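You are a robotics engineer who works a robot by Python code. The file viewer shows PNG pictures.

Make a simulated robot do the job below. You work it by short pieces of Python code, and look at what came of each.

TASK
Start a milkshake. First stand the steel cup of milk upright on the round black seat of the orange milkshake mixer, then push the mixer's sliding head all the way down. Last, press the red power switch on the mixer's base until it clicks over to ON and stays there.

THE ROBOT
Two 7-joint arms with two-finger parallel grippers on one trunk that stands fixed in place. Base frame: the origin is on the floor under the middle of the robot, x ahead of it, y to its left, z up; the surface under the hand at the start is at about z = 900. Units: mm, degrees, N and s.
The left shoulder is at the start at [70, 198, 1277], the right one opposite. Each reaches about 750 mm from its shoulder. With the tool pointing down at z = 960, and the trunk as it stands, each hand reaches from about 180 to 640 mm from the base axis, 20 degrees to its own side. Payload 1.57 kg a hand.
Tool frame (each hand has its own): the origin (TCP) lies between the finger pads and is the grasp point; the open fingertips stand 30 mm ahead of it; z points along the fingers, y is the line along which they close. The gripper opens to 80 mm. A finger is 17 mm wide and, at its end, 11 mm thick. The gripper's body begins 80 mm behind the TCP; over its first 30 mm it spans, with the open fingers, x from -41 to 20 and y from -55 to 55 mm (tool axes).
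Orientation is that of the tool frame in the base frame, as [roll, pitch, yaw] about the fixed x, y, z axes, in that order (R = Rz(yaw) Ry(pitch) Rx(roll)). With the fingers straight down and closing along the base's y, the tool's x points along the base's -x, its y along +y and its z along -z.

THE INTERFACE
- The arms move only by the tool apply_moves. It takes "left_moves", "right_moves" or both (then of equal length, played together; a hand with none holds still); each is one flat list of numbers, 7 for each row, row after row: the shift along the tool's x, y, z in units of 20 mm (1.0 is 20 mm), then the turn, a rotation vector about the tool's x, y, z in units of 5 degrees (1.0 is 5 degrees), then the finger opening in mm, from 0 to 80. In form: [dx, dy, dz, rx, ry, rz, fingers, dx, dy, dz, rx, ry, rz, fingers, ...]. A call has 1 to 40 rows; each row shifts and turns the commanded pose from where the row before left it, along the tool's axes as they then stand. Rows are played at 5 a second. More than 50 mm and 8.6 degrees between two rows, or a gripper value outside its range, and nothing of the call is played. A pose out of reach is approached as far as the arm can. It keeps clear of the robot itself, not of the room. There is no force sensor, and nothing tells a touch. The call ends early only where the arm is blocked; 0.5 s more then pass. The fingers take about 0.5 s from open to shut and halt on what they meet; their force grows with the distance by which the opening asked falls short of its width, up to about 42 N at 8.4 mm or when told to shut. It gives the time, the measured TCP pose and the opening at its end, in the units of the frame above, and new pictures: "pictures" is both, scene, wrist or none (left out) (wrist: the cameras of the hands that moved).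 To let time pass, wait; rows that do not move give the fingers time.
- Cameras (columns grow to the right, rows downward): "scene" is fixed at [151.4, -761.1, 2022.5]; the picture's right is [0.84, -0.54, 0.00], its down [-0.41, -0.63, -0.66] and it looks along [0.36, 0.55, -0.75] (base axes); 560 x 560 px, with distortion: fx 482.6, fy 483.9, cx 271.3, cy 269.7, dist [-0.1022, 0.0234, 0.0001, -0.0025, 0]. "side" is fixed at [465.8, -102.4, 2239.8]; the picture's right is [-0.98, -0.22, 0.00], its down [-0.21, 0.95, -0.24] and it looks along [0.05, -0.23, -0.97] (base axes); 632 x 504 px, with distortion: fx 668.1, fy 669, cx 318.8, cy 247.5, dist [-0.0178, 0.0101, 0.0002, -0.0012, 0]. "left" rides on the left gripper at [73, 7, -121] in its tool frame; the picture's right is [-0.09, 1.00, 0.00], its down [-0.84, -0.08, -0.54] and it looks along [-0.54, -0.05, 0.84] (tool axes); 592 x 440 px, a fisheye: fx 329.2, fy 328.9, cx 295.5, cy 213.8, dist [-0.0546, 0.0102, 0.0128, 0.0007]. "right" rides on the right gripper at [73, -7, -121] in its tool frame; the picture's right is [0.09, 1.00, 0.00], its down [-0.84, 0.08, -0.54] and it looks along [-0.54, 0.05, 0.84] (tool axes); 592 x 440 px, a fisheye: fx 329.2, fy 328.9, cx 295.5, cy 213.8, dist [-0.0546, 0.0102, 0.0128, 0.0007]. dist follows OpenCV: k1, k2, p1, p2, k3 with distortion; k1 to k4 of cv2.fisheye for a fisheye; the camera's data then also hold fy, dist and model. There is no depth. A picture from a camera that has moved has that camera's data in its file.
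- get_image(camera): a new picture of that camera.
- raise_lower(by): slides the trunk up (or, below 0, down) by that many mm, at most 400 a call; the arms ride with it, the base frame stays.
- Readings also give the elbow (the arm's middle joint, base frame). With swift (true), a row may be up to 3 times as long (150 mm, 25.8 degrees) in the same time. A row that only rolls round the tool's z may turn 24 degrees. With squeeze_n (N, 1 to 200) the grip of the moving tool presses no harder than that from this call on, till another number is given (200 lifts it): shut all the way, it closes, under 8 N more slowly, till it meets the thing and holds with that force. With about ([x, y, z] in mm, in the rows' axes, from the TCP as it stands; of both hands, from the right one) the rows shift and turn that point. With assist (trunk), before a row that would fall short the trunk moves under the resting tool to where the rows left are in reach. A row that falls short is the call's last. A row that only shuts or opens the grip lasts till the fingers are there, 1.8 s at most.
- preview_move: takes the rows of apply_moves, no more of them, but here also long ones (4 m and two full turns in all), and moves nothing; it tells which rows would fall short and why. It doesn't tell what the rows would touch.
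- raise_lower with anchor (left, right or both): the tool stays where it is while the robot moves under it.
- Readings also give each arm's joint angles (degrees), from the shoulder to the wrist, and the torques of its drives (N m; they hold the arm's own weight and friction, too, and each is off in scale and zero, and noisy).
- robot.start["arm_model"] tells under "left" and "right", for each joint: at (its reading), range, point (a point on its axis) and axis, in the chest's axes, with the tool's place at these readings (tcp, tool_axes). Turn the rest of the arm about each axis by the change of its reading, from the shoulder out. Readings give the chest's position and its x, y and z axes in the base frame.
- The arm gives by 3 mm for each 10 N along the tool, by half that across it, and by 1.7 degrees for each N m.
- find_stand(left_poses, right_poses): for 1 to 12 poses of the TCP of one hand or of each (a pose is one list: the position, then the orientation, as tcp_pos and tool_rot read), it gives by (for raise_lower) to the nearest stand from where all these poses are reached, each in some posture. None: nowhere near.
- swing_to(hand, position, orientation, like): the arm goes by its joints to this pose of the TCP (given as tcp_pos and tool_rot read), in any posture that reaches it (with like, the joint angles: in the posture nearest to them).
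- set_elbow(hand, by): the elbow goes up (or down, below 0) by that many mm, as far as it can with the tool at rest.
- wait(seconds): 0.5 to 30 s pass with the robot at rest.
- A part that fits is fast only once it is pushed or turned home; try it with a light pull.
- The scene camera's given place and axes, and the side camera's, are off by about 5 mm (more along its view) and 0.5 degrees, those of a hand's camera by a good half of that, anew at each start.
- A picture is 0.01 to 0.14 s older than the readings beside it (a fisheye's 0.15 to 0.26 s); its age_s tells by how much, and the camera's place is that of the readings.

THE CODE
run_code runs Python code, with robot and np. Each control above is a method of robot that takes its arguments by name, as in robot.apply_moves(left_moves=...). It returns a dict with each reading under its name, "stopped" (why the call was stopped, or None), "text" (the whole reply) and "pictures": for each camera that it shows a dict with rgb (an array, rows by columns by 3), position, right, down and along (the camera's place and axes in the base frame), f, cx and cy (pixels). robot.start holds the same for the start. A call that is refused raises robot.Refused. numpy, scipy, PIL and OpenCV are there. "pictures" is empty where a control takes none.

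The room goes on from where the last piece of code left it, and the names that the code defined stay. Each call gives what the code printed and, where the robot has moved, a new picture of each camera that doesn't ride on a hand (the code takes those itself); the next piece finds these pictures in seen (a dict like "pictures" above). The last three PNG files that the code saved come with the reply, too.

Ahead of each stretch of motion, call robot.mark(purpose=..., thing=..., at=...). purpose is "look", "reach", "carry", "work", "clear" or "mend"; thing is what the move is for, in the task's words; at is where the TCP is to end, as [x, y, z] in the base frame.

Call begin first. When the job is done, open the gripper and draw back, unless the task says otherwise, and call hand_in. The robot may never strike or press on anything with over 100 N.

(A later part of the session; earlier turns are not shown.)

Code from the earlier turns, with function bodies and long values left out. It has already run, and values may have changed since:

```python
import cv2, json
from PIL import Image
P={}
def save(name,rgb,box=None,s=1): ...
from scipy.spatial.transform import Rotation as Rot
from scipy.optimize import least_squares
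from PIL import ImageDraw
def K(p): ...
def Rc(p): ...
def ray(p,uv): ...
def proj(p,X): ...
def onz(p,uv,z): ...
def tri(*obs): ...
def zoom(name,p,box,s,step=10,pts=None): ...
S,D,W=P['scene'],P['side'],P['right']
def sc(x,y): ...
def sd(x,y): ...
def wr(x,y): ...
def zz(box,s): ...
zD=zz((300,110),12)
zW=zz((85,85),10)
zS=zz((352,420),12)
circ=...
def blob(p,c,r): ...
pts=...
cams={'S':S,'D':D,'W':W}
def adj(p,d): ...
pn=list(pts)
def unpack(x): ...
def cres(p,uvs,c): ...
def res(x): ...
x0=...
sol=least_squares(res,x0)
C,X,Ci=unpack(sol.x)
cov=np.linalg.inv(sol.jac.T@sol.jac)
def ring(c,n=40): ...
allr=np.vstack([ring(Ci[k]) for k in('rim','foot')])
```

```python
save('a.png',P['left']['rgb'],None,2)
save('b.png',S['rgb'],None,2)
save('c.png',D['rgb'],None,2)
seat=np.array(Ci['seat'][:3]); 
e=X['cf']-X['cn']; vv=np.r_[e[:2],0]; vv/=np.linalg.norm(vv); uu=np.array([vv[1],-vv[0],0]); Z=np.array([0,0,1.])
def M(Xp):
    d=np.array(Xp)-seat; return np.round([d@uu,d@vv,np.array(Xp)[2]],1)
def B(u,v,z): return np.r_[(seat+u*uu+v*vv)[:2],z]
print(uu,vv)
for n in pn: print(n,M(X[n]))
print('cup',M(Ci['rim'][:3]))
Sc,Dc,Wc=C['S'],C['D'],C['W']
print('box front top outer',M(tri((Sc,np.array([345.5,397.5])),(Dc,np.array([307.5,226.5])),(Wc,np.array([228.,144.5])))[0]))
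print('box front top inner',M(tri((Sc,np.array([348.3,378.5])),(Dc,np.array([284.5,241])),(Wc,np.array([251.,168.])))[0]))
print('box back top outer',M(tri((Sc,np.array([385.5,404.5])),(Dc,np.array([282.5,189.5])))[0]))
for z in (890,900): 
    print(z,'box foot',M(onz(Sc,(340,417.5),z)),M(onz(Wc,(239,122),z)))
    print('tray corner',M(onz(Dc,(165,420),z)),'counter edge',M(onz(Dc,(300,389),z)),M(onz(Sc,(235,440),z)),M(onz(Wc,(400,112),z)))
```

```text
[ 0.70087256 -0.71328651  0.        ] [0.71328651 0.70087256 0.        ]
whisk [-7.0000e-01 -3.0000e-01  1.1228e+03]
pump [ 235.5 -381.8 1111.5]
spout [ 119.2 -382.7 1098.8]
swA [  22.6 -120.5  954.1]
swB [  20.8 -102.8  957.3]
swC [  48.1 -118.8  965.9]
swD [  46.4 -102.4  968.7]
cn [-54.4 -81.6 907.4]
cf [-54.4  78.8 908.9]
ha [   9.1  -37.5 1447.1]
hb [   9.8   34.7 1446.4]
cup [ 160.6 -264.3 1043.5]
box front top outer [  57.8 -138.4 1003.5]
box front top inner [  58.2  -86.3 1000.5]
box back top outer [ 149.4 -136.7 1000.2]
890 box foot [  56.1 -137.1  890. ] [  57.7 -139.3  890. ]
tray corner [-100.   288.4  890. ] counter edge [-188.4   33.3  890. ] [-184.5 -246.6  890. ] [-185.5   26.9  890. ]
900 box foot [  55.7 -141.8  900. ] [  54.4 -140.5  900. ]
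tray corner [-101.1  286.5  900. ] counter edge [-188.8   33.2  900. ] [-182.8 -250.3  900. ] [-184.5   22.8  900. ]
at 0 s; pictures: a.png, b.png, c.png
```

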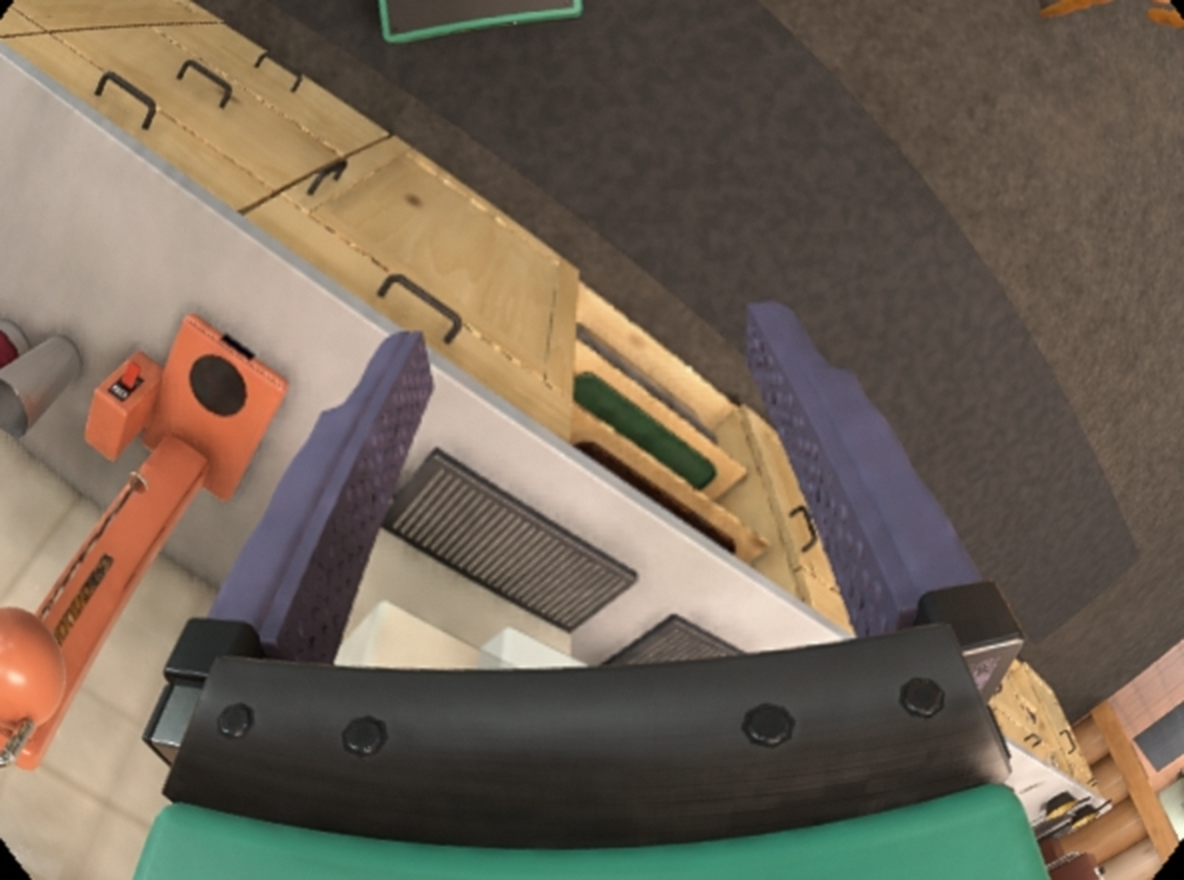

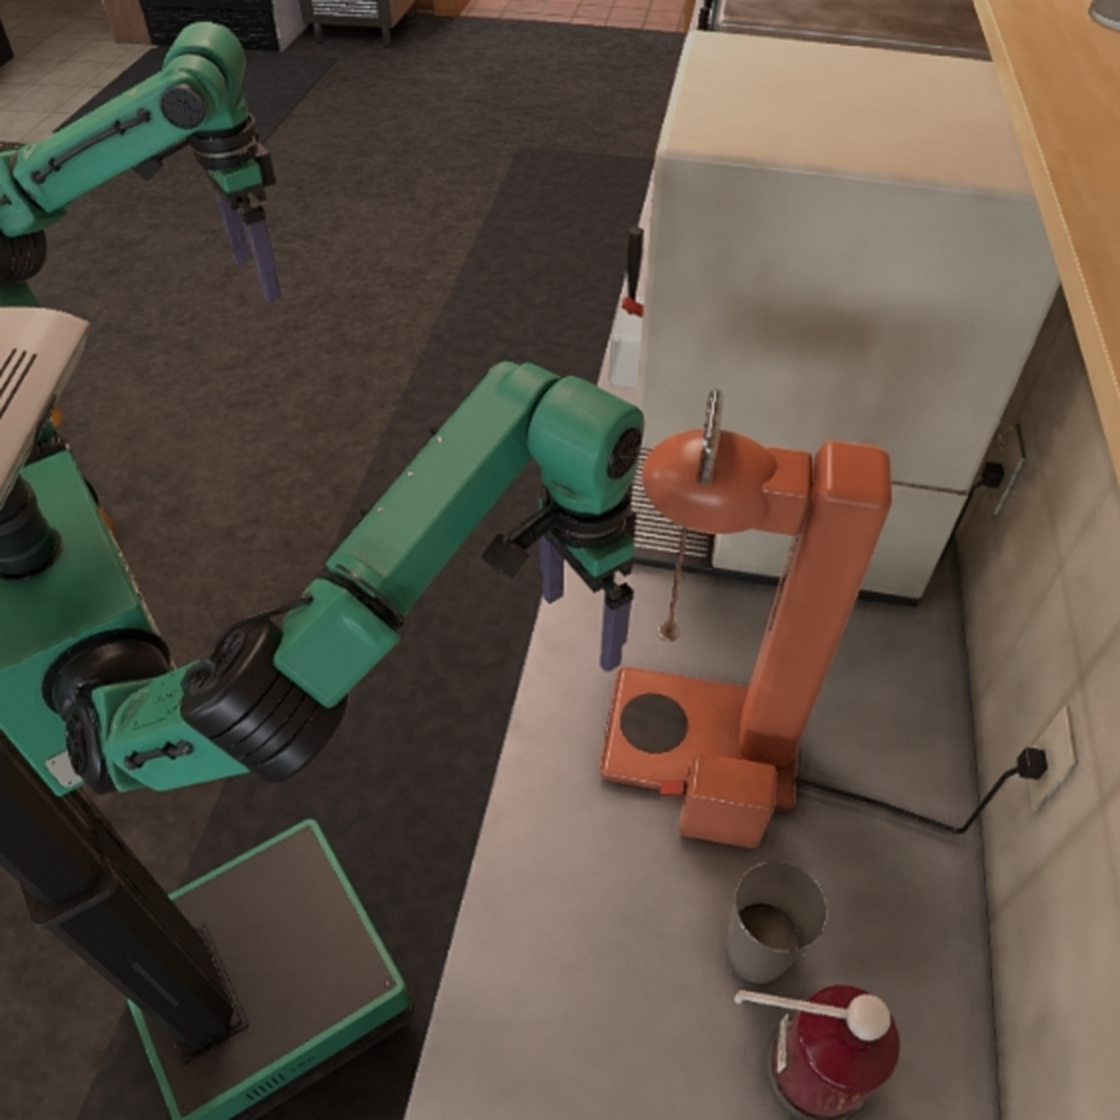

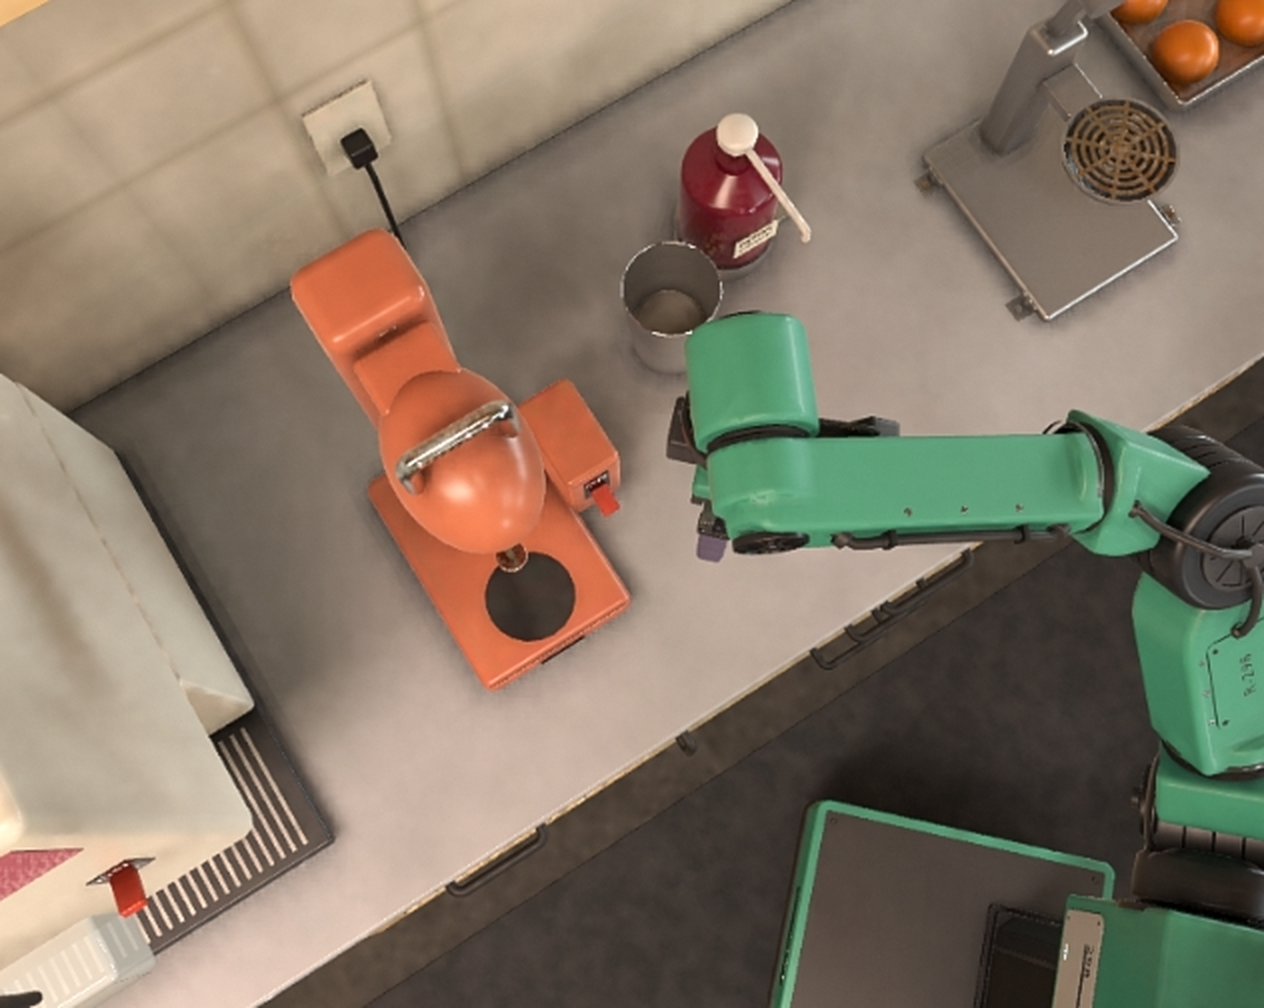

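```python
from scipy.spatial.transform import Slerp
from scipy.interpolate import CubicSpline, PchipInterpolator
psi0=np.degrees(np.arctan2(uu[1],uu[0]))
def ori(th,psi=None,lean=0.):
    psi=np.radians(psi0 if psi is None else psi); th=np.radians(th)
    a=np.array([np.cos(psi),np.sin(psi),0]); z=a*np.sin(th)-Z*np.cos(th); y=np.cross(Z,a)
    R=np.c_[np.cross(y,z),y,z]
    return Rot.from_rotvec(-a*np.radians(lean)).as_matrix()@R
def pose(r): return np.array(r['right_tcp_pos'],float),Rot.from_euler('xyz',r['right_tool_rot'],degrees=True).as_matrix()
def eul(R): return Rot.from_matrix(R).as_euler('xyz',degrees=True).round(2).tolist()
cmd=pose(robot.start); grip=80.
def rows_of(seq,start=None):
    p,R=start or cmd; out=[]
    for q,Q,g in seq:
        out+=list(R.T@(q-p)/20)+list(np.degrees(Rot.from_matrix(R.T@Q).as_rotvec())/5)+[float(g)]
        p,R=q,Q
    return [float(x) for x in out]
def path(wps,step=30.,rstep=6.,start=None,g0=None,ease=True,n=None):
    p,R=start or cmd; g=grip if g0 is None else g0
    Ps=[p]+[w[0] for w in wps]; Rs=[R]+[w[1] for w in wps]; Gs=[g]+[w[2] for w in wps]
    T=[0]
    for i in range(len(wps)):
        T.append(T[-1]+max(np.linalg.norm(Ps[i+1]-Ps[i])/step,np.degrees(Rot.from_matrix(Rs[i].T@Rs[i+1]).magnitude())/rstep,1e-3))
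    T=np.array(T); 
    n=n or int(np.ceil(T[-1]))+(2 if ease else 0)
    w=np.ones(n)
    if ease and n>=4: w[0]=w[-1]=.35; w[1]=w[-2]=.75
    t=np.clip(np.cumsum(w)/w.sum()*T[-1],0,T[-1])
    Pm=np.array([(x-seat)@np.c_[uu,vv,Z] for x in Ps])
    f=PchipInterpolator(T,Pm); sl=Slerp(T,Rot.from_matrix(np.array(Rs)))
    return [(seat+np.c_[uu,vv,Z]@f(x),sl(x).as_matrix(),float(np.interp(x,T,Gs))) for x in t]
def show(r):
    p,R=pose(r)
    print('t',r['time'],'stopped',r['stopped'],'tcp',M(p),'err(u,v,z)',((p-cmd[0])@np.c_[uu,vv,Z]).round(1),'rot err',np.degrees(Rot.from_matrix(R@cmd[1].T).as_rotvec()@np.c_[uu,vv,Z]).round(2),'w',r['right_gripper_width'])
    print('  q',r['right_joint angles'],'tau',r['right_joint torques'],'elbow',M(r['right_elbow']),'chest',r['chest position'])
def go(seq,**kw):
    global cmd,grip,last
    r=robot.apply_moves(right_moves=rows_of(seq),**kw)
    cmd=(seq[-1][0],seq[-1][1]); grip=seq[-1][2]; last=r; show(r); return r
Rg=ori(45,lean=4.2); print(Rg.T@np.c_[uu,vv,Z])
pg=B(160.6-4,-264.3+43.5,1043.5-7); pre=pg-Rg[:,2]*85
pl=B(-4,43.5,1053)
seq=[(pre,Rg,34),(pg,Rg,34),(pg+Z*35,Rg,0),(B(-60,-100,1071),Rg,0),(pl+Z*18,Rg,0),(pl,Rg,0),(pl-Rg[:,2]*90,Rg,30),
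     (B(-130,0,1300),ori(65),0),(B(-60,0,1480),ori(70),0),(B(10,0,1475),ori(70),0),(B(10,0,1250),ori(70),0),(B(-100,-30,1280),ori(65),0),(B(-80,-110,1000),ori(55),0),(B(0,-110,950),ori(55),0)]
r=robot.preview_move(right_moves=rows_of(seq)); print(r['text'])
zoom('a.png',P['left'],(35,165,95,235),14)
```

```text
[[-7.07106781e-01 -5.17872258e-02 -7.05207830e-01]
 [ 2.61315302e-17  9.97314477e-01 -7.32381971e-02]
 [ 7.07106781e-01 -5.17872258e-02 -7.05207830e-01]]
right hand would fall short: row 5, 6, 7, 8, 9, 10, 14 (row 5: joint 1, 2 at its end (1 is at the shoulder); short by 57.0 mm and 0.0 degrees; another posture of the arm reaches the last pose; with assist the robot looks for a place from which the rows are in reach)
at 0 s; pictures: scene, side, a.png
```

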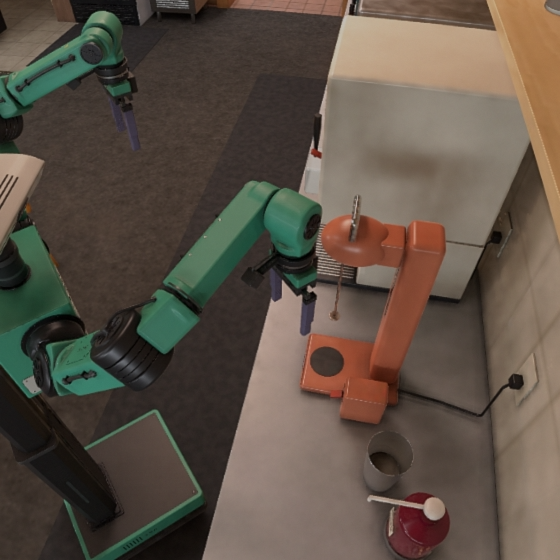

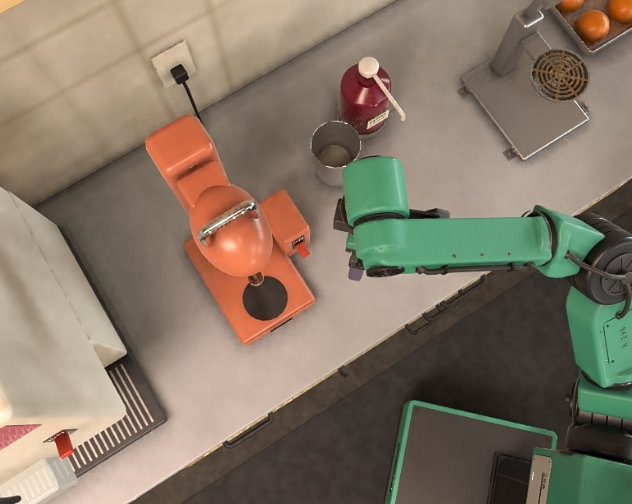

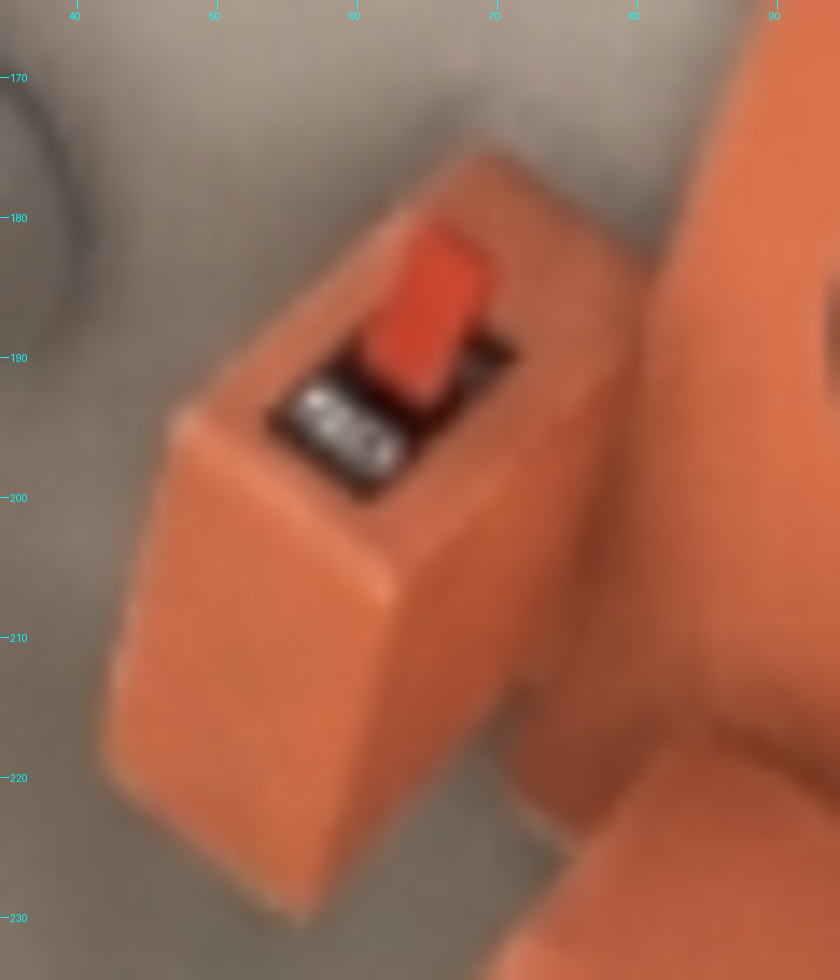

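```python
am=robot.start['arm_model']['right']
q0=np.array(am['at']); lo,hi=np.array(am['range']).T; AP=np.array(am['point']); AX=np.array(am['axis']); AX/=np.linalg.norm(AX,axis=1)[:,None]
chest=np.array(robot.start['chest position']); CA=np.array(robot.start['chest axes']).T
T0=np.array(am['tool_axes']).T
def fk(q,dz=0):
    R=np.eye(3);t=np.zeros(3);pts=[];axs=[]
    for i in range(7):
        pts.append(R@AP[i]+t);axs.append(R@AX[i])
        Ri=Rot.from_rotvec(AX[i]*np.radians(q[i]-q0[i])).as_matrix()
        t=R@(AP[i]-Ri@AP[i])+t; R=R@Ri
    w=lambda x: CA@x+chest+Z*dz
    return w(R@np.array(am['tcp'])+t),CA@R@T0,np.array([w(x) for x in pts]),np.array(axs)@CA.T
def ik(p,R,qi,wt=0.02,dz=0):
    def f(q):
        a,b,_,_=fk(q,dz); return np.r_[a-p,np.degrees(Rot.from_matrix(b@R.T).as_rotvec())*3,wt*(q-qi)]
    s=least_squares(f,np.clip(qi,lo+3.1,hi-3.1),bounds=(lo+3,hi-3)); return s.x,np.linalg.norm(s.fun[:6])
print(fk(q0)[0])
def gp(c,psi,th=45,zr=1043.5):
    R=ori(th,psi,4.2); a=np.array([np.cos(np.radians(psi)),np.sin(np.radians(psi)),0]); y=np.cross(Z,a)
    return np.r_[c[:2],zr-7]-4*a+43.5*y,R
cup=np.array(Ci['rim'][:3])
np.set_printoptions(suppress=True,precision=1,linewidth=160)
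for name,(p,R) in {'grasp':gp(cup,-45),'grasp35':gp(cup,-35),'place45':gp(seat,-45,zr=1060),'place25':gp(seat,-25,zr=1060),'place10':gp(seat,-10,zr=1060),
   'head top':(B(10,0,1475),ori(80,-25)),'head bot':(B(10,0,1250),ori(80,-25)),'sw':(B(0,-110,950),ori(55,-35))}.items():
    print(name)
    for qi in (q0,np.array([0,90,20,70,90,-50,0.]),np.array([30,40,0,70,60,-30,0.]),np.array([30,20,0,70,0,0,0.])):
        q,e=ik(p,R,qi); print('   ',q.round(0),round(e,1),'elbow',fk(q)[2][3].round(0))
for ps in (-35,-25,-15,-5):
    pg,Rg=gp(cup,-40); pl,Rl=gp(seat,ps,zr=1060)
    seq=[(pg-Rg[:,2]*85,Rg,34),(pg,Rg,34),(pg+Z*35,Rg,0),(B(-60,-100,1071),ori(45,(ps-40)/2,4.2),0),(pl+Z*18,Rl,0),(pl,Rl,0),(pl-Rl[:,2]*90,Rl,30),
     (B(-130,0,1300),ori(65,ps),0),(B(-60,0,1480),ori(80,ps),0),(B(10,0,1475),ori(80,ps),0),(B(10,0,1250),ori(80,ps),0),(B(-100,-30,1280),ori(65,ps),0),(B(-80,-110,1000),ori(55,-35),0),(B(0,-110,950),ori(55,-35),0)]
    print(ps,robot.preview_move(right_moves=rows_of(seq))['text'])
```

```text
[ 455.32298 -340.52795 1334.83441]
grasp
    [-63. 126.  16.  77.  57. -34.  96.] 0.1 elbow [ 220. -395. 1323.]
    [ 36.  47. -23.  68.  15. -65.  49.] 0.0 elbow [ 195. -374. 1146.]
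    [ 35.  40. -14.  67.   9. -66.  43.] 0.0 elbow [ 204. -355. 1132.]
    [ 40.  21.  12.  61. -13. -65.  25.] 0.0 elbow [ 238. -295. 1117.]
grasp35
    [-63. 116.  24.  81.  49. -32.  85.] 0.1 elbow [ 186. -419. 1307.]
    [ 28.  51. -18.  76.  23. -61.  40.] 0.0 elbow [ 170. -389. 1146.]
    [ 28.  44.  -9.  74.  17. -64.  33.] 0.0 elbow [ 180. -368. 1127.]
    [ 34.  24.  13.  70.  -2. -66.  13.] 0.0 elbow [ 219. -306. 1105.]
place45
    [-63. 144.  35.  97.  57. -54. 116.] 51.6 elbow [ 269. -333. 1352.]
    [ 54.  14. -47.  61.  -0. -88.  72.] 0.0 elbow [ 281. -239. 1147.]
    [ 52.   9. -38.  59.  -9. -87.  68.] 0.0 elbow [ 278. -222. 1138.]
    [ 48.  -8.  -9.  53. -37. -79.  55.] 0.0 elbow [ 273. -162. 1133.]
place25
    [-63. 144.  32.  98.  50. -47. 108.] 18.6 elbow [ 268. -334. 1351.]
    [ 43.  23. -40.  83.   3. -82.  55.] 0.0 elbow [ 246. -279. 1116.]
    [ 39.  16. -31.  81.  -5. -82.  48.] 0.0 elbow [ 243. -253. 1102.]
    [ 37.  -8.  -4.  76. -30. -75.  28.] 0.0 elbow [ 239. -160. 1094.]
place10
    [-63. 141.  31. 100.  43. -40. 101.] 0.1 elbow [ 261. -346. 1347.]
    [ 36.  30. -36.  94.  11. -76.  41.] 0.0 elbow [ 220. -308. 1108.]
    [ 33.  23. -28.  92.   6. -77.  35.] 0.0 elbow [ 219. -283. 1092.]
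    [ 31.  -2.  -5.  88. -14. -76.  13.] 0.0 elbow [ 221. -186. 1076.]
head top
    [-35. 136.  51.  93.  49. -63.  82.] 0.0 elbow [ 196. -355. 1427.]
    [-29. 140.  41.  94.  53. -59.  86.] 0.0 elbow [ 185. -345. 1445.]
    [ 80.  20. -29.  83.  -3. -86.  34.] 0.0 elbow [ 309. -273. 1258.]
    [ 78.  -1.  -6.  78. -26. -80.  16.] 0.0 elbow [ 319. -192. 1250.]
head bot
    [-59. 125.  44. 108.  13. -67. 111.] 0.0 elbow [ 216. -392. 1341.]
    [-55. 127.  39. 109.  14. -66. 114.] 0.0 elbow [ 216. -388. 1354.]
    [ 35.  18. -19. 100. -25. -67.  42.] 0.0 elbow [ 231. -266. 1095.]
    [ 35.  -8.  -0.  98. -37. -58.  20.] 0.0 elbow [ 235. -163. 1091.]
sw
    [-63. 144.  -0. 104.  13. -45. 160.] 17.2 elbow [ 262. -346. 1343.]
    [  6.  31. -21.  94. -19. -60.  70.] 0.0 elbow [ 117. -320. 1061.]
    [  4.  12.  -5.  92. -28. -55.  52.] 0.0 elbow [ 116. -250. 1035.]
    [ 11. -12.  15.  90. -37. -46.  28.] 0.0 elbow [ 141. -153. 1040.]
-35 right hand would fall short: row 5, 6, 7, 14 (row 5: joint 1, 2 at its end (1 is at the shoulder); short by 27.0 mm and 0.0 degrees; another posture of the arm reaches the last pose; with assist the robot looks for a place from which the rows are in reach)
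-25 right hand would fall short: row 6, 14 (row 6: joint 1, 2 at its end (1 is at the shoulder); short by 14.0 mm and 0.0 degrees; another posture of the arm reaches the last pose; with assist the robot looks for a place from which the rows are in reach)
-15 right hand would fall short: row 14 (row 14: joint 1, 2 at its end (1 is at the shoulder); short by 4.0 mm and 0.0 degrees; another posture of the arm reaches the last pose; with assist the robot looks for a place from which the rows are in reach)
-5 right hand would fall short: row 14 (row 14: joint 1, 2 at its end (1 is at the shoulder); short by 4.0 mm and 0.0 degrees; another posture of the arm reaches the last pose; with assist the robot looks for a place from which the rows are in reach)
at 0 s; pictures: scene, side
```

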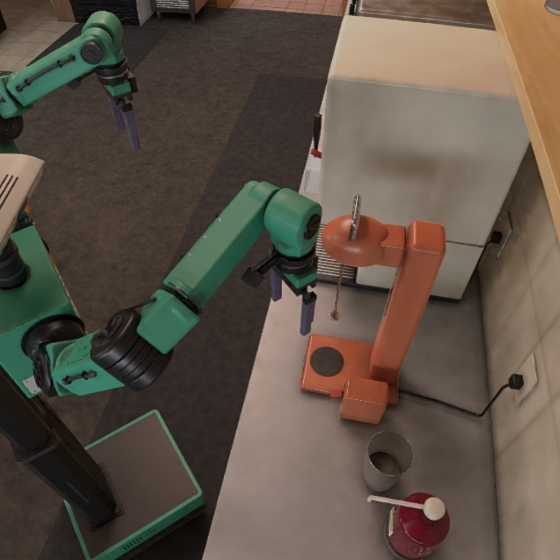

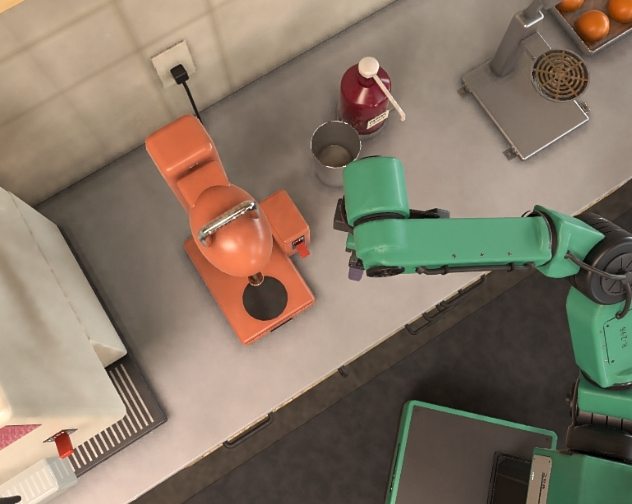

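```python
pg,Rg=gp(cup,-40); pre=pg-Rg[:,2]*110
for qi in (np.array([20,55,-20,85,25,-60,45.]),np.array([20,40,-10,85,15,-60,35.])):
    qp,e=ik(pre,Rg,qi); print(qp,e)
    for s in np.linspace(0,1,11):
        q=q0+(qp-q0)*s; p,R,pts_,_=fk(q)
        print(round(s,1),'tip',M(p+30*R[:,2]),'wrist',M(pts_[5]),'elbow',M(pts_[3]),'z',(R[:,2]@np.c_[uu,vv,Z]*10).round(0))
```

```text
[ 16.4  61.2  -9.1 104.7  25.6 -82.   53.6] 0.005822001519446597
0.0 tip [ -83.5 -152.1 1304.8] wrist [ -83.8 -152.3 1544.8] elbow [-272.1 -358.9 1446.3] z [  0.   0. -10.]
0.1 tip [ -34.3 -209.3 1295. ] wrist [ -59.8 -205.9 1533.6] elbow [-267.3 -391.9 1431.2] z [  1.  -0. -10.]
0.2 tip [   4.1 -264.3 1277.6] wrist [ -41.4 -252.8 1513. ] elbow [-263.9 -421.4 1410.7] z [  2.  -0. -10.]
0.3 tip [  33.4 -312.  1253.3] wrist [ -27.9 -290.6 1484.4] elbow [-261.5 -446.1 1385.4] z [  3.  -1. -10.]
0.4 tip [  55.3 -348.1 1223.6] wrist [ -19.1 -317.2 1449.6] elbow [-259.9 -465.1 1356.3] z [ 3. -1. -9.]
0.5 tip [  71.9 -369.6 1190.7] wrist [ -14.8 -331.2 1411.3] elbow [-258.6 -477.7 1324.3] z [ 4. -2. -9.]
0.6 tip [  84.5 -374.2 1157.7] wrist [ -15.1 -332.2 1372. ] elbow [-257.7 -483.3 1290.6] z [ 4. -2. -9.]
0.7 tip [  94.1 -360.9 1127.9] wrist [ -20.6 -320.5 1334.8] elbow [-257.  -481.8 1256.6] z [ 5. -2. -9.]
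0.8 tip [ 100.1 -330.  1104.8] wrist [ -31.9 -297.3 1302.6] elbow [-256.6 -473.1 1223.5] z [ 5. -1. -8.]
0.9 tip [ 101.4 -282.9 1092.1] wrist [ -49.6 -265.  1277.8] elbow [-256.6 -457.7 1192.5] z [ 6. -1. -8.]
1.0 tip [  95.8 -222.7 1092.9] wrist [ -74.4 -226.5 1262.1] elbow [-257.2 -436.  1164.8] z [ 7.  0. -7.]
[ 19.2  44.8  -0.3 102.2  13.6 -87.4  40.1] 0.00474993127382089
0.0 tip [ -83.5 -152.1 1304.8] wrist [ -83.8 -152.3 1544.8] elbow [-272.1 -358.9 1446.3] z [  0.   0. -10.]
0.1 tip [ -30.8 -215.8 1296.7] wrist [ -56.8 -216.2 1535.2] elbow [-265.9 -397.2 1427.1] z [  1.   0. -10.]
0.2 tip [   9.3 -276.6 1278. ] wrist [ -36.9 -271.9 1513.5] elbow [-261.9 -430.4 1400.8] z [  2.  -0. -10.]
0.3 tip [  38.7 -328.4 1250. ] wrist [ -23.  -316.  1481.6] elbow [-259.5 -456.7 1368.5] z [  3.  -1. -10.]
0.4 tip [  59.8 -366.2 1215.2] wrist [ -14.2 -345.9 1442.6] elbow [-258.4 -474.8 1331.6] z [ 3. -1. -9.]
0.5 tip [  75.1 -386.8 1177.3] wrist [ -10.3 -360.  1399.9] elbow [-258.1 -483.7 1291.9] z [ 4. -1. -9.]
0.6 tip [  86.5 -388.3 1140.5] wrist [ -11.2 -358.1 1357.6] elbow [-258.6 -483.  1251.2] z [ 4. -1. -9.]
0.7 tip [  94.9 -370.4 1109.4] wrist [ -17.3 -341.  1319.6] elbow [-259.8 -472.7 1211.7] z [ 5. -1. -9.]
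0.8 tip [ 100.2 -334.7 1088.6] wrist [ -29.3 -311.  1289.3] elbow [-261.8 -453.2 1175.2] z [ 5. -1. -8.]
0.9 tip [ 101.1 -283.9 1082. ] wrist [ -48.1 -271.4 1269.6] elbow [-265.1 -425.6 1143.5] z [ 6. -1. -8.]
1.0 tip [  95.8 -222.7 1092.9] wrist [ -74.4 -226.5 1262.2] elbow [-270.1 -391.1 1118.1] z [ 7.  0. -7.]
at 0 s; pictures: none, as the robot has not moved
```

```python
for back in (170,200):
    pre=pg-Rg[:,2]*back
    qp,e=ik(pre,Rg,np.array([15,55,-5,110,20,-85,50.])); print(back,M(pre),qp,e)
    for s in np.linspace(0,1,11):
        q=q0+(qp-q0)*s; p,R,pts_,_=fk(q); tip=p+30*R[:,2]
        print(round(s,1),'tip',M(tip),'wrist',M(pts_[5]),'d spout',np.linalg.norm(tip-X['spout']).round(0))
```

```text
170 [  32.  -224.2 1156.4] [ 14.3  56.3   0.2 116.2  23.7 -95.6  50.1] 0.0021164968541549753
0.0 tip [ -83.5 -152.1 1304.8] wrist [ -83.8 -152.3 1544.8] d spout 370.0
0.1 tip [ -40.7 -210.1 1293.1] wrist [ -62.9 -202.5 1532. ] d spout 305.0
0.2 tip [  -8.1 -263.2 1274.7] wrist [ -47.7 -245.5 1510.8] d spout 248.0
0.3 tip [  15.9 -307.1 1250.5] wrist [ -37.7 -279.1 1482.8] d spout 199.0
0.4 tip [  33.4 -338.5 1222.5] wrist [ -32.8 -301.8 1450.3] d spout 157.0
0.5 tip [  46.2 -355.3 1193.2] wrist [ -32.9 -312.8 1415.8] d spout 122.0
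0.6 tip [  55.3 -356.3 1165.5] wrist [ -38.2 -312.2 1382.1] d spout 96.0
0.7 tip [  61.3 -341.6 1142.8] wrist [ -49. -301. 1352.] d spout 83.0
0.8 tip [  63.7 -312.6 1128.2] wrist [ -65.6 -281.2 1328. ] d spout 94.0
0.9 tip [  61.5 -271.9 1124.9] wrist [ -88.2 -255.6 1311.8] d spout 128.0
1.0 tip [  53.2 -223.7 1135.2] wrist [-116.9 -227.5 1304.5] d spout 176.0
200 [  10.7 -224.7 1177.5] [  14.9   56.3    2.1  121.5   25.  -101.5   50.5] 0.0031177473054336993
0.0 tip [ -83.5 -152.1 1304.8] wrist [ -83.8 -152.3 1544.8] d spout 370.0
0.1 tip [ -44.  -210.3 1292.9] wrist [ -64.9 -200.5 1531.8] d spout 307.0
0.2 tip [ -14.6 -262.6 1274.8] wrist [ -51.6 -241.3 1511. ] d spout 252.0
0.3 tip [   6.9 -304.9 1251.5] wrist [ -43.6 -272.8 1484. ] d spout 205.0
0.4 tip [  22.2 -334.6 1225.1] wrist [ -40.6 -293.6 1453.1] d spout 166.0
0.5 tip [  33.2 -349.6 1198. ] wrist [ -42.8 -303.2 1420.9] d spout 135.0
0.6 tip [  40.7 -349.3 1173.2] wrist [ -50.4 -302.  1390.2] d spout 113.0
0.7 tip [  45.1 -334.2 1153.8] wrist [ -63.5 -291.4 1363.4] d spout 104.0
0.8 tip [  45.9 -306.1 1142.9] wrist [ -82.6 -273.4 1343. ] d spout 115.0
0.9 tip [  41.9 -268.  1143.1] wrist [-107.5 -251.2 1330.2] d spout 145.0
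1.0 tip [  32.  -224.2 1156.4] wrist [-138.2 -228.  1325.6] d spout 190.0
at 0 s; pictures: none, as the robot has not moved
```

```python
pre=pg-Rg[:,2]*200
robot.mark(purpose='reach',thing='steel cup of milk',at=pg.round(1).tolist())
r=robot.swing_to(hand='right',position=pre.round(2).tolist(),orientation=eul(Rg),like=qp.round(1).tolist())
cmd=(pre,Rg); show(r); print(r['text'])
W1=robot.get_image(camera='right')['pictures']['right']
save('w.png',W1['rgb'],None,2)
```

```text
t 3.2 stopped None tcp [   9.9 -224.4 1177.5] err(u,v,z) [-0.8  0.3 -0. ] rot err [ 0.2  0.1 -0.2] w 79.8
  q [6.6, 69.2, 3.8, 123.9, 34.3, -94.9, 60.8] tau [7.31, 6.78, 6.32, 1.48, -0.92, 0.18, -0.08] elbow [-261.6 -464.8 1191.7] chest [3.0, -2.0, 1279.8]
time: 3.2
left_tcp_pos: [386.4, 196.5, 1442.9]
left_tool_rot: [180.0, 0.0, -179.9]
left_gripper_width: 80.2
left_joint angles: [168.8, 21.3, -135.9, 69.7, 154.5, -114.7, 32.0]
left_joint torques: [9.01, -0.33, 3.32, -3.97, -0.75, 0.09, 0.05]
left_elbow: [135.3, 269.0, 1506.5]
right_tcp_pos: [469.3, -457.8, 1177.5]
right_tool_rot: [-174.4, 44.8, 143.8]
right_gripper_width: 79.8
right_joint angles: [6.6, 69.2, 3.8, 123.9, 34.3, -94.9, 60.8]
right_joint torques: [7.31, 6.78, 6.32, 1.48, -0.92, 0.18, -0.08]
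right_elbow: [107.5, -432.7, 1191.7]
trunk travel left (down, up): [-850.0, 90.0]
chest position: [3.0, -2.0, 1279.8]
chest axes: [[1.0, 0.0, -0.0019], [0.0, 1.0, 0.0008], [0.0019, -0.0008, 1.0]]
at 3 s; pictures: scene, side, w.png
```

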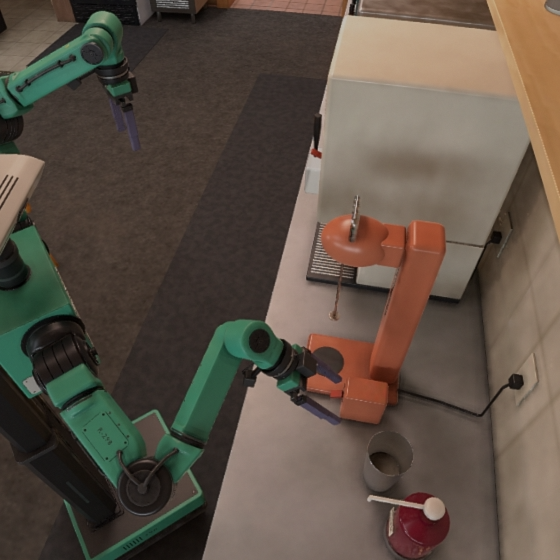

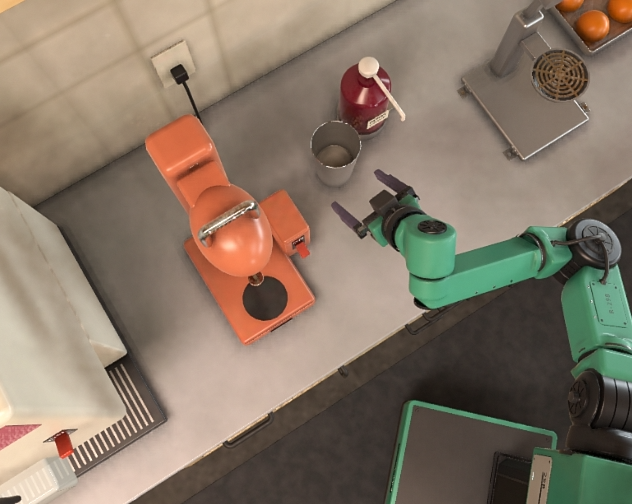

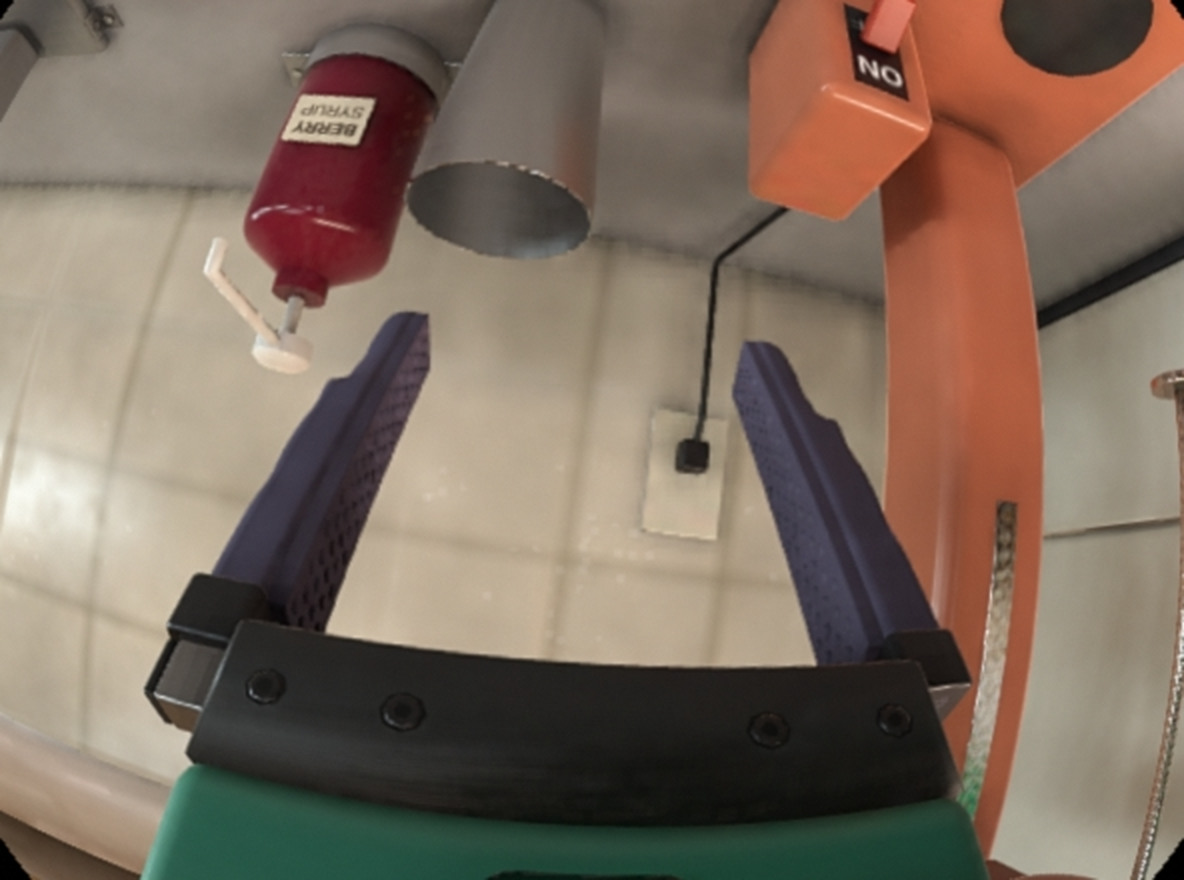

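```python
S1,D1=seen['scene'],seen['side']
allr=np.vstack([ring(Ci[k]) for k in('rim','foot','seat')]+[np.array([X[n] for n in pn])])
zoom('a.png',W1,(190,0,320,140),7,pts=proj(W1,allr))
zoom('b.png',W1,(370,0,592,120),5,pts=proj(W1,allr))
zoom('c.png',W1,(540,160,592,230),12,pts=proj(W1,allr))
```

```text
at 3 s; pictures: a.png, b.png, c.png
```

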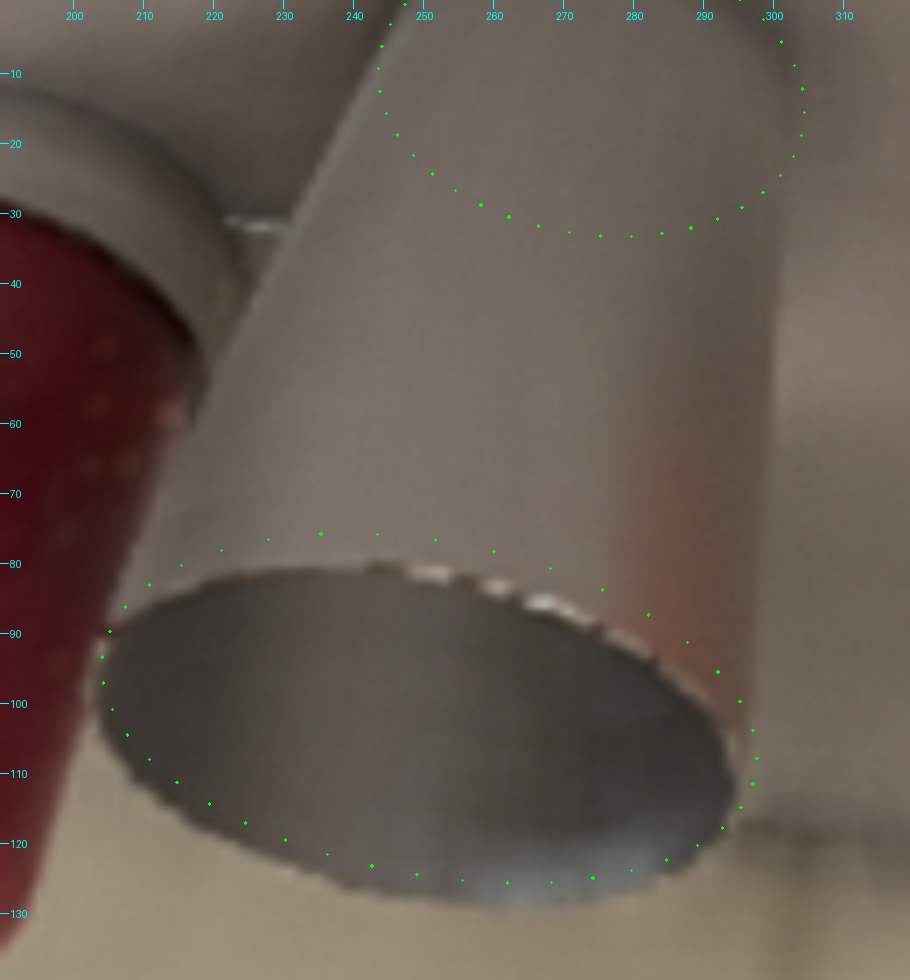

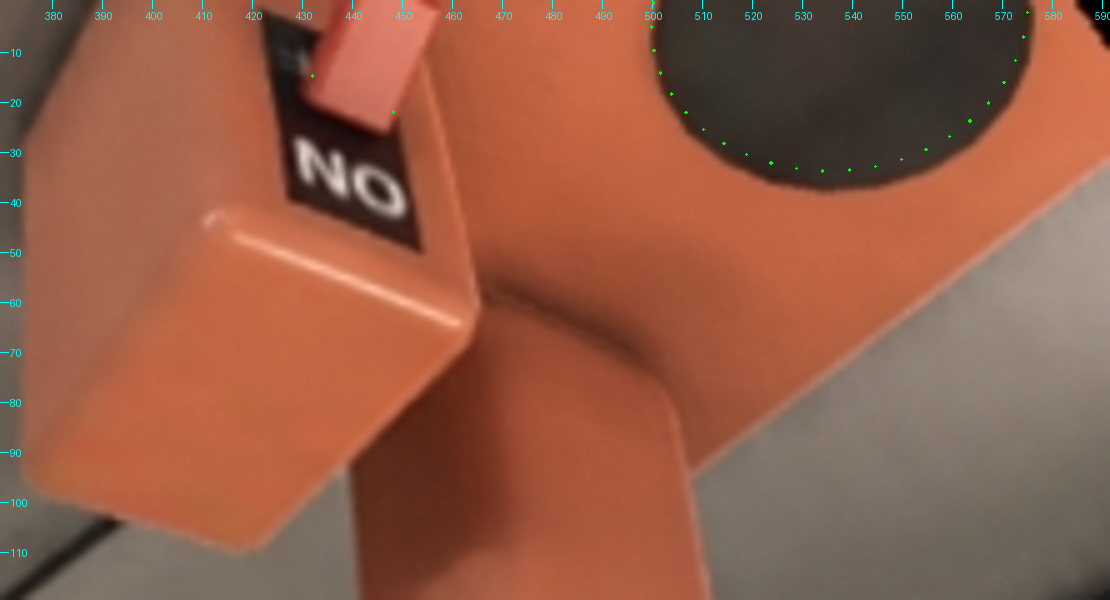

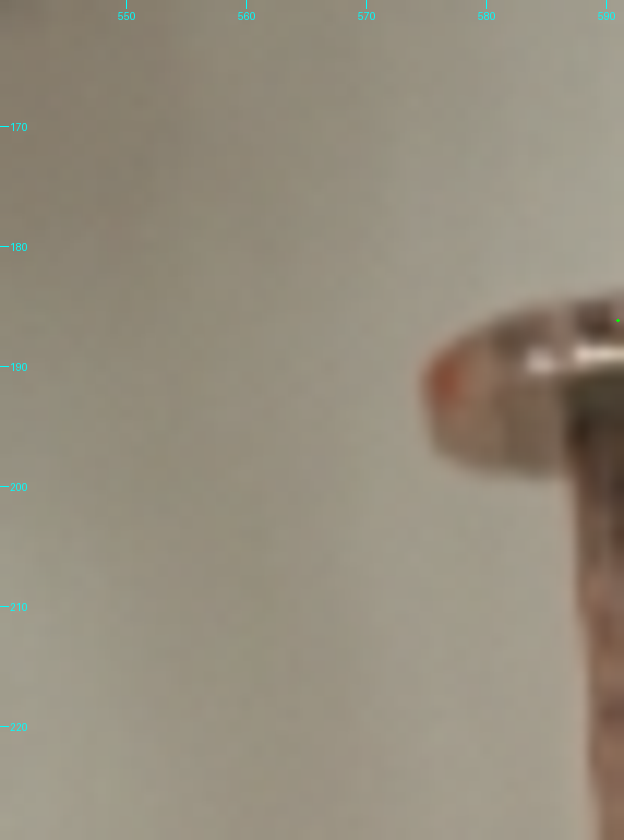

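```python
cams['W1']=W1
z1=zz((190,0),7); z2=zz((370,0),5)
circ['rim'].append(('W1',z1([(95,690),(110,632),(200,585),(300,567),(430,572),(540,602),(630,645),(700,700),(738,770),(725,835),(640,890),(520,908),(400,897),(290,868),(180,815),(120,755)])))
circ['seat'].append(('W1',z2([(654,40),(668,95),(715,152),(770,182),(835,191),(905,181),(970,150),(1015,100),(1031,45)])))
circ['foot'].append(('W1',z1([(745,25),(778,70)])))
pts['swC'].append(('W1',z2([(309,95)])[0])); pts['swD'].append(('W1',z2([(389,132)])[0]))
pts['whisk'].append(('W1',np.array([591.,191.])))
pts['spout'].append(('W1',wr(219,245)))
pts['plA']=[('W1',z2([(289,198)])[0]),('W',np.array([237.6,145.3])),('D',np.array([303.6,234.4]))]
pts['plB']=[('W1',z2([(424,253)])[0]),('W',np.array([249.6,158.2])),('D',np.array([291.4,242.]))]
def adjw(p,d):
    R=Rc(p).T; return adj(p,np.r_[R@d[:3],R@d[3:]])
def BA(circ_init):
    pn=list(pts); wn=[k for k in cams if k.startswith('W')]; cn=list(circ)
    nb=18+6*len(wn)
    def un(x):
        C={'S':adj(cams['S'],x[:6]),'D':adj(cams['D'],x[6:12])}
        for i,k in enumerate(wn): C[k]=adjw(cams[k],x[12:18]+x[18+6*i:24+6*i])
        X={n:x[nb+3*i:nb+3+3*i] for i,n in enumerate(pn)}
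        y=x[nb+3*len(pn):]
        Ci={n:y[4*i:4*i+4] for i,n in enumerate(cn)}
        return C,X,Ci
    def f(x):
        C,X,Ci=un(x)
        r=list(x[:nb]/np.array([3,3,4,.3,.3,.3]*2+[2,2,2,.2,.2,.2]+[.6,.6,.6,.08,.08,.08]*len(wn)))
        for n in pn:
            for c,uv in pts[n]: r+=list((proj(C[c],X[n])[0]-uv)/(2. if n in('whisk','spout','pump','ha','hb','cn','cf') else .6))
        for n in cn:
            for c,uvs in circ[n]: r+=list(np.array(cres(C[c],uvs,Ci[n]))/0.7)
        for k in('foot','milk'): r+=list((Ci[k][:2]-Ci['rim'][:2])/.1)
        return np.array(r)
    x0=np.r_[np.zeros(nb),np.concatenate([tri(*[(cams[c],uv) for c,uv in pts[n]])[0] for n in pn]),np.concatenate([circ_init[n] for n in cn])]
    s=least_squares(f,x0,max_nfev=15); C,X,Ci=un(s.x)
    print(np.array2string(s.x[:nb].reshape(-1,6),precision=2),np.sqrt(np.mean(s.fun**2)))
    for n in pn: print(n,M(X[n]))
    for n in cn: print(n,M(Ci[n][:3]),Ci[n][3].round(1))
    return C,X,Ci,s.x[12:18]
C,X,Ci,mount=BA(Ci)
```

```text
[[-1.34 -0.19 -0.08  0.32  0.2  -0.07]
 [ 0.25 -0.39 -5.25 -0.07  0.01  0.28]
 [ 1.19 -0.67 -2.63 -0.15  0.   -0.2 ]
 [ 0.06  0.23 -0.37 -0.03  0.01  0.02]
 [ 0.04 -0.29  0.13  0.   -0.01 -0.05]] 0.39184747721132884
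whisk [  -3.3   -1.8 1126.2]
pump [ 232.7 -381.3 1116.4]
spout [ 117.  -382.7 1103.4]
swA [  20.4 -122.   960.7]
swB [  18.6 -104.5  963.9]
swC [  45.8 -120.4  972.1]
swD [  44.2 -104.2  975. ]
cn [-56.  -83.7 914.5]
cf [-56.4  75.5 916. ]
ha [   7.2  -39.  1449.3]
hb [   7.7   32.8 1448.7]
plA [  48.6 -126.7 1001.3]
plB [  48.1  -99.  1001.8]
rim [ 157.9 -264.6 1048.9] 47.2
foot [ 157.9 -264.7  910.6] 37.0
milk [ 157.9 -264.6  950.7] 38.8
seat [ -2.4  -2.6 924.6] 44.8
at 3 s; pictures: none, as the robot has not moved
```

```python
cup=np.array(Ci['rim'][:3])
pg,Rg=gp(cup,-40,zr=1047.5)
seq=path([(pg-Rg[:,2]*70,Rg,36),(pg,Rg,36)],step=28)
print(robot.preview_move(right_moves=rows_of(seq))['text'])
robot.mark(purpose='reach',thing='steel cup of milk',at=pg.round(1).tolist())
r=go(seq)
W2=robot.get_image(camera='right')['pictures']['right']
save('w.png',W2['rgb'][::-1,::-1].copy(),None,2)
zoom('d.png',robot.get_image(camera='side')['pictures']['side'],(290,100,410,230),7)
```

```text
every row is in reach
t 6.0 stopped None tcp [ 152.5 -221.5 1041.8] err(u,v,z) [2.7 0.3 1.3] rot err [ 0.2 -0.1 -0.1] w 35.9
  q [31.9, 54.0, -25.9, 75.2, 22.5, -62.6, 49.1] tau [11.26, 6.36, 5.32, 2.66, -0.87, 0.37, -0.13] elbow [-240.6 -388.4 1155.5] chest [2.8, -1.6, 1279.0]
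at 6 s; pictures: scene, side, w.png, d.png
```

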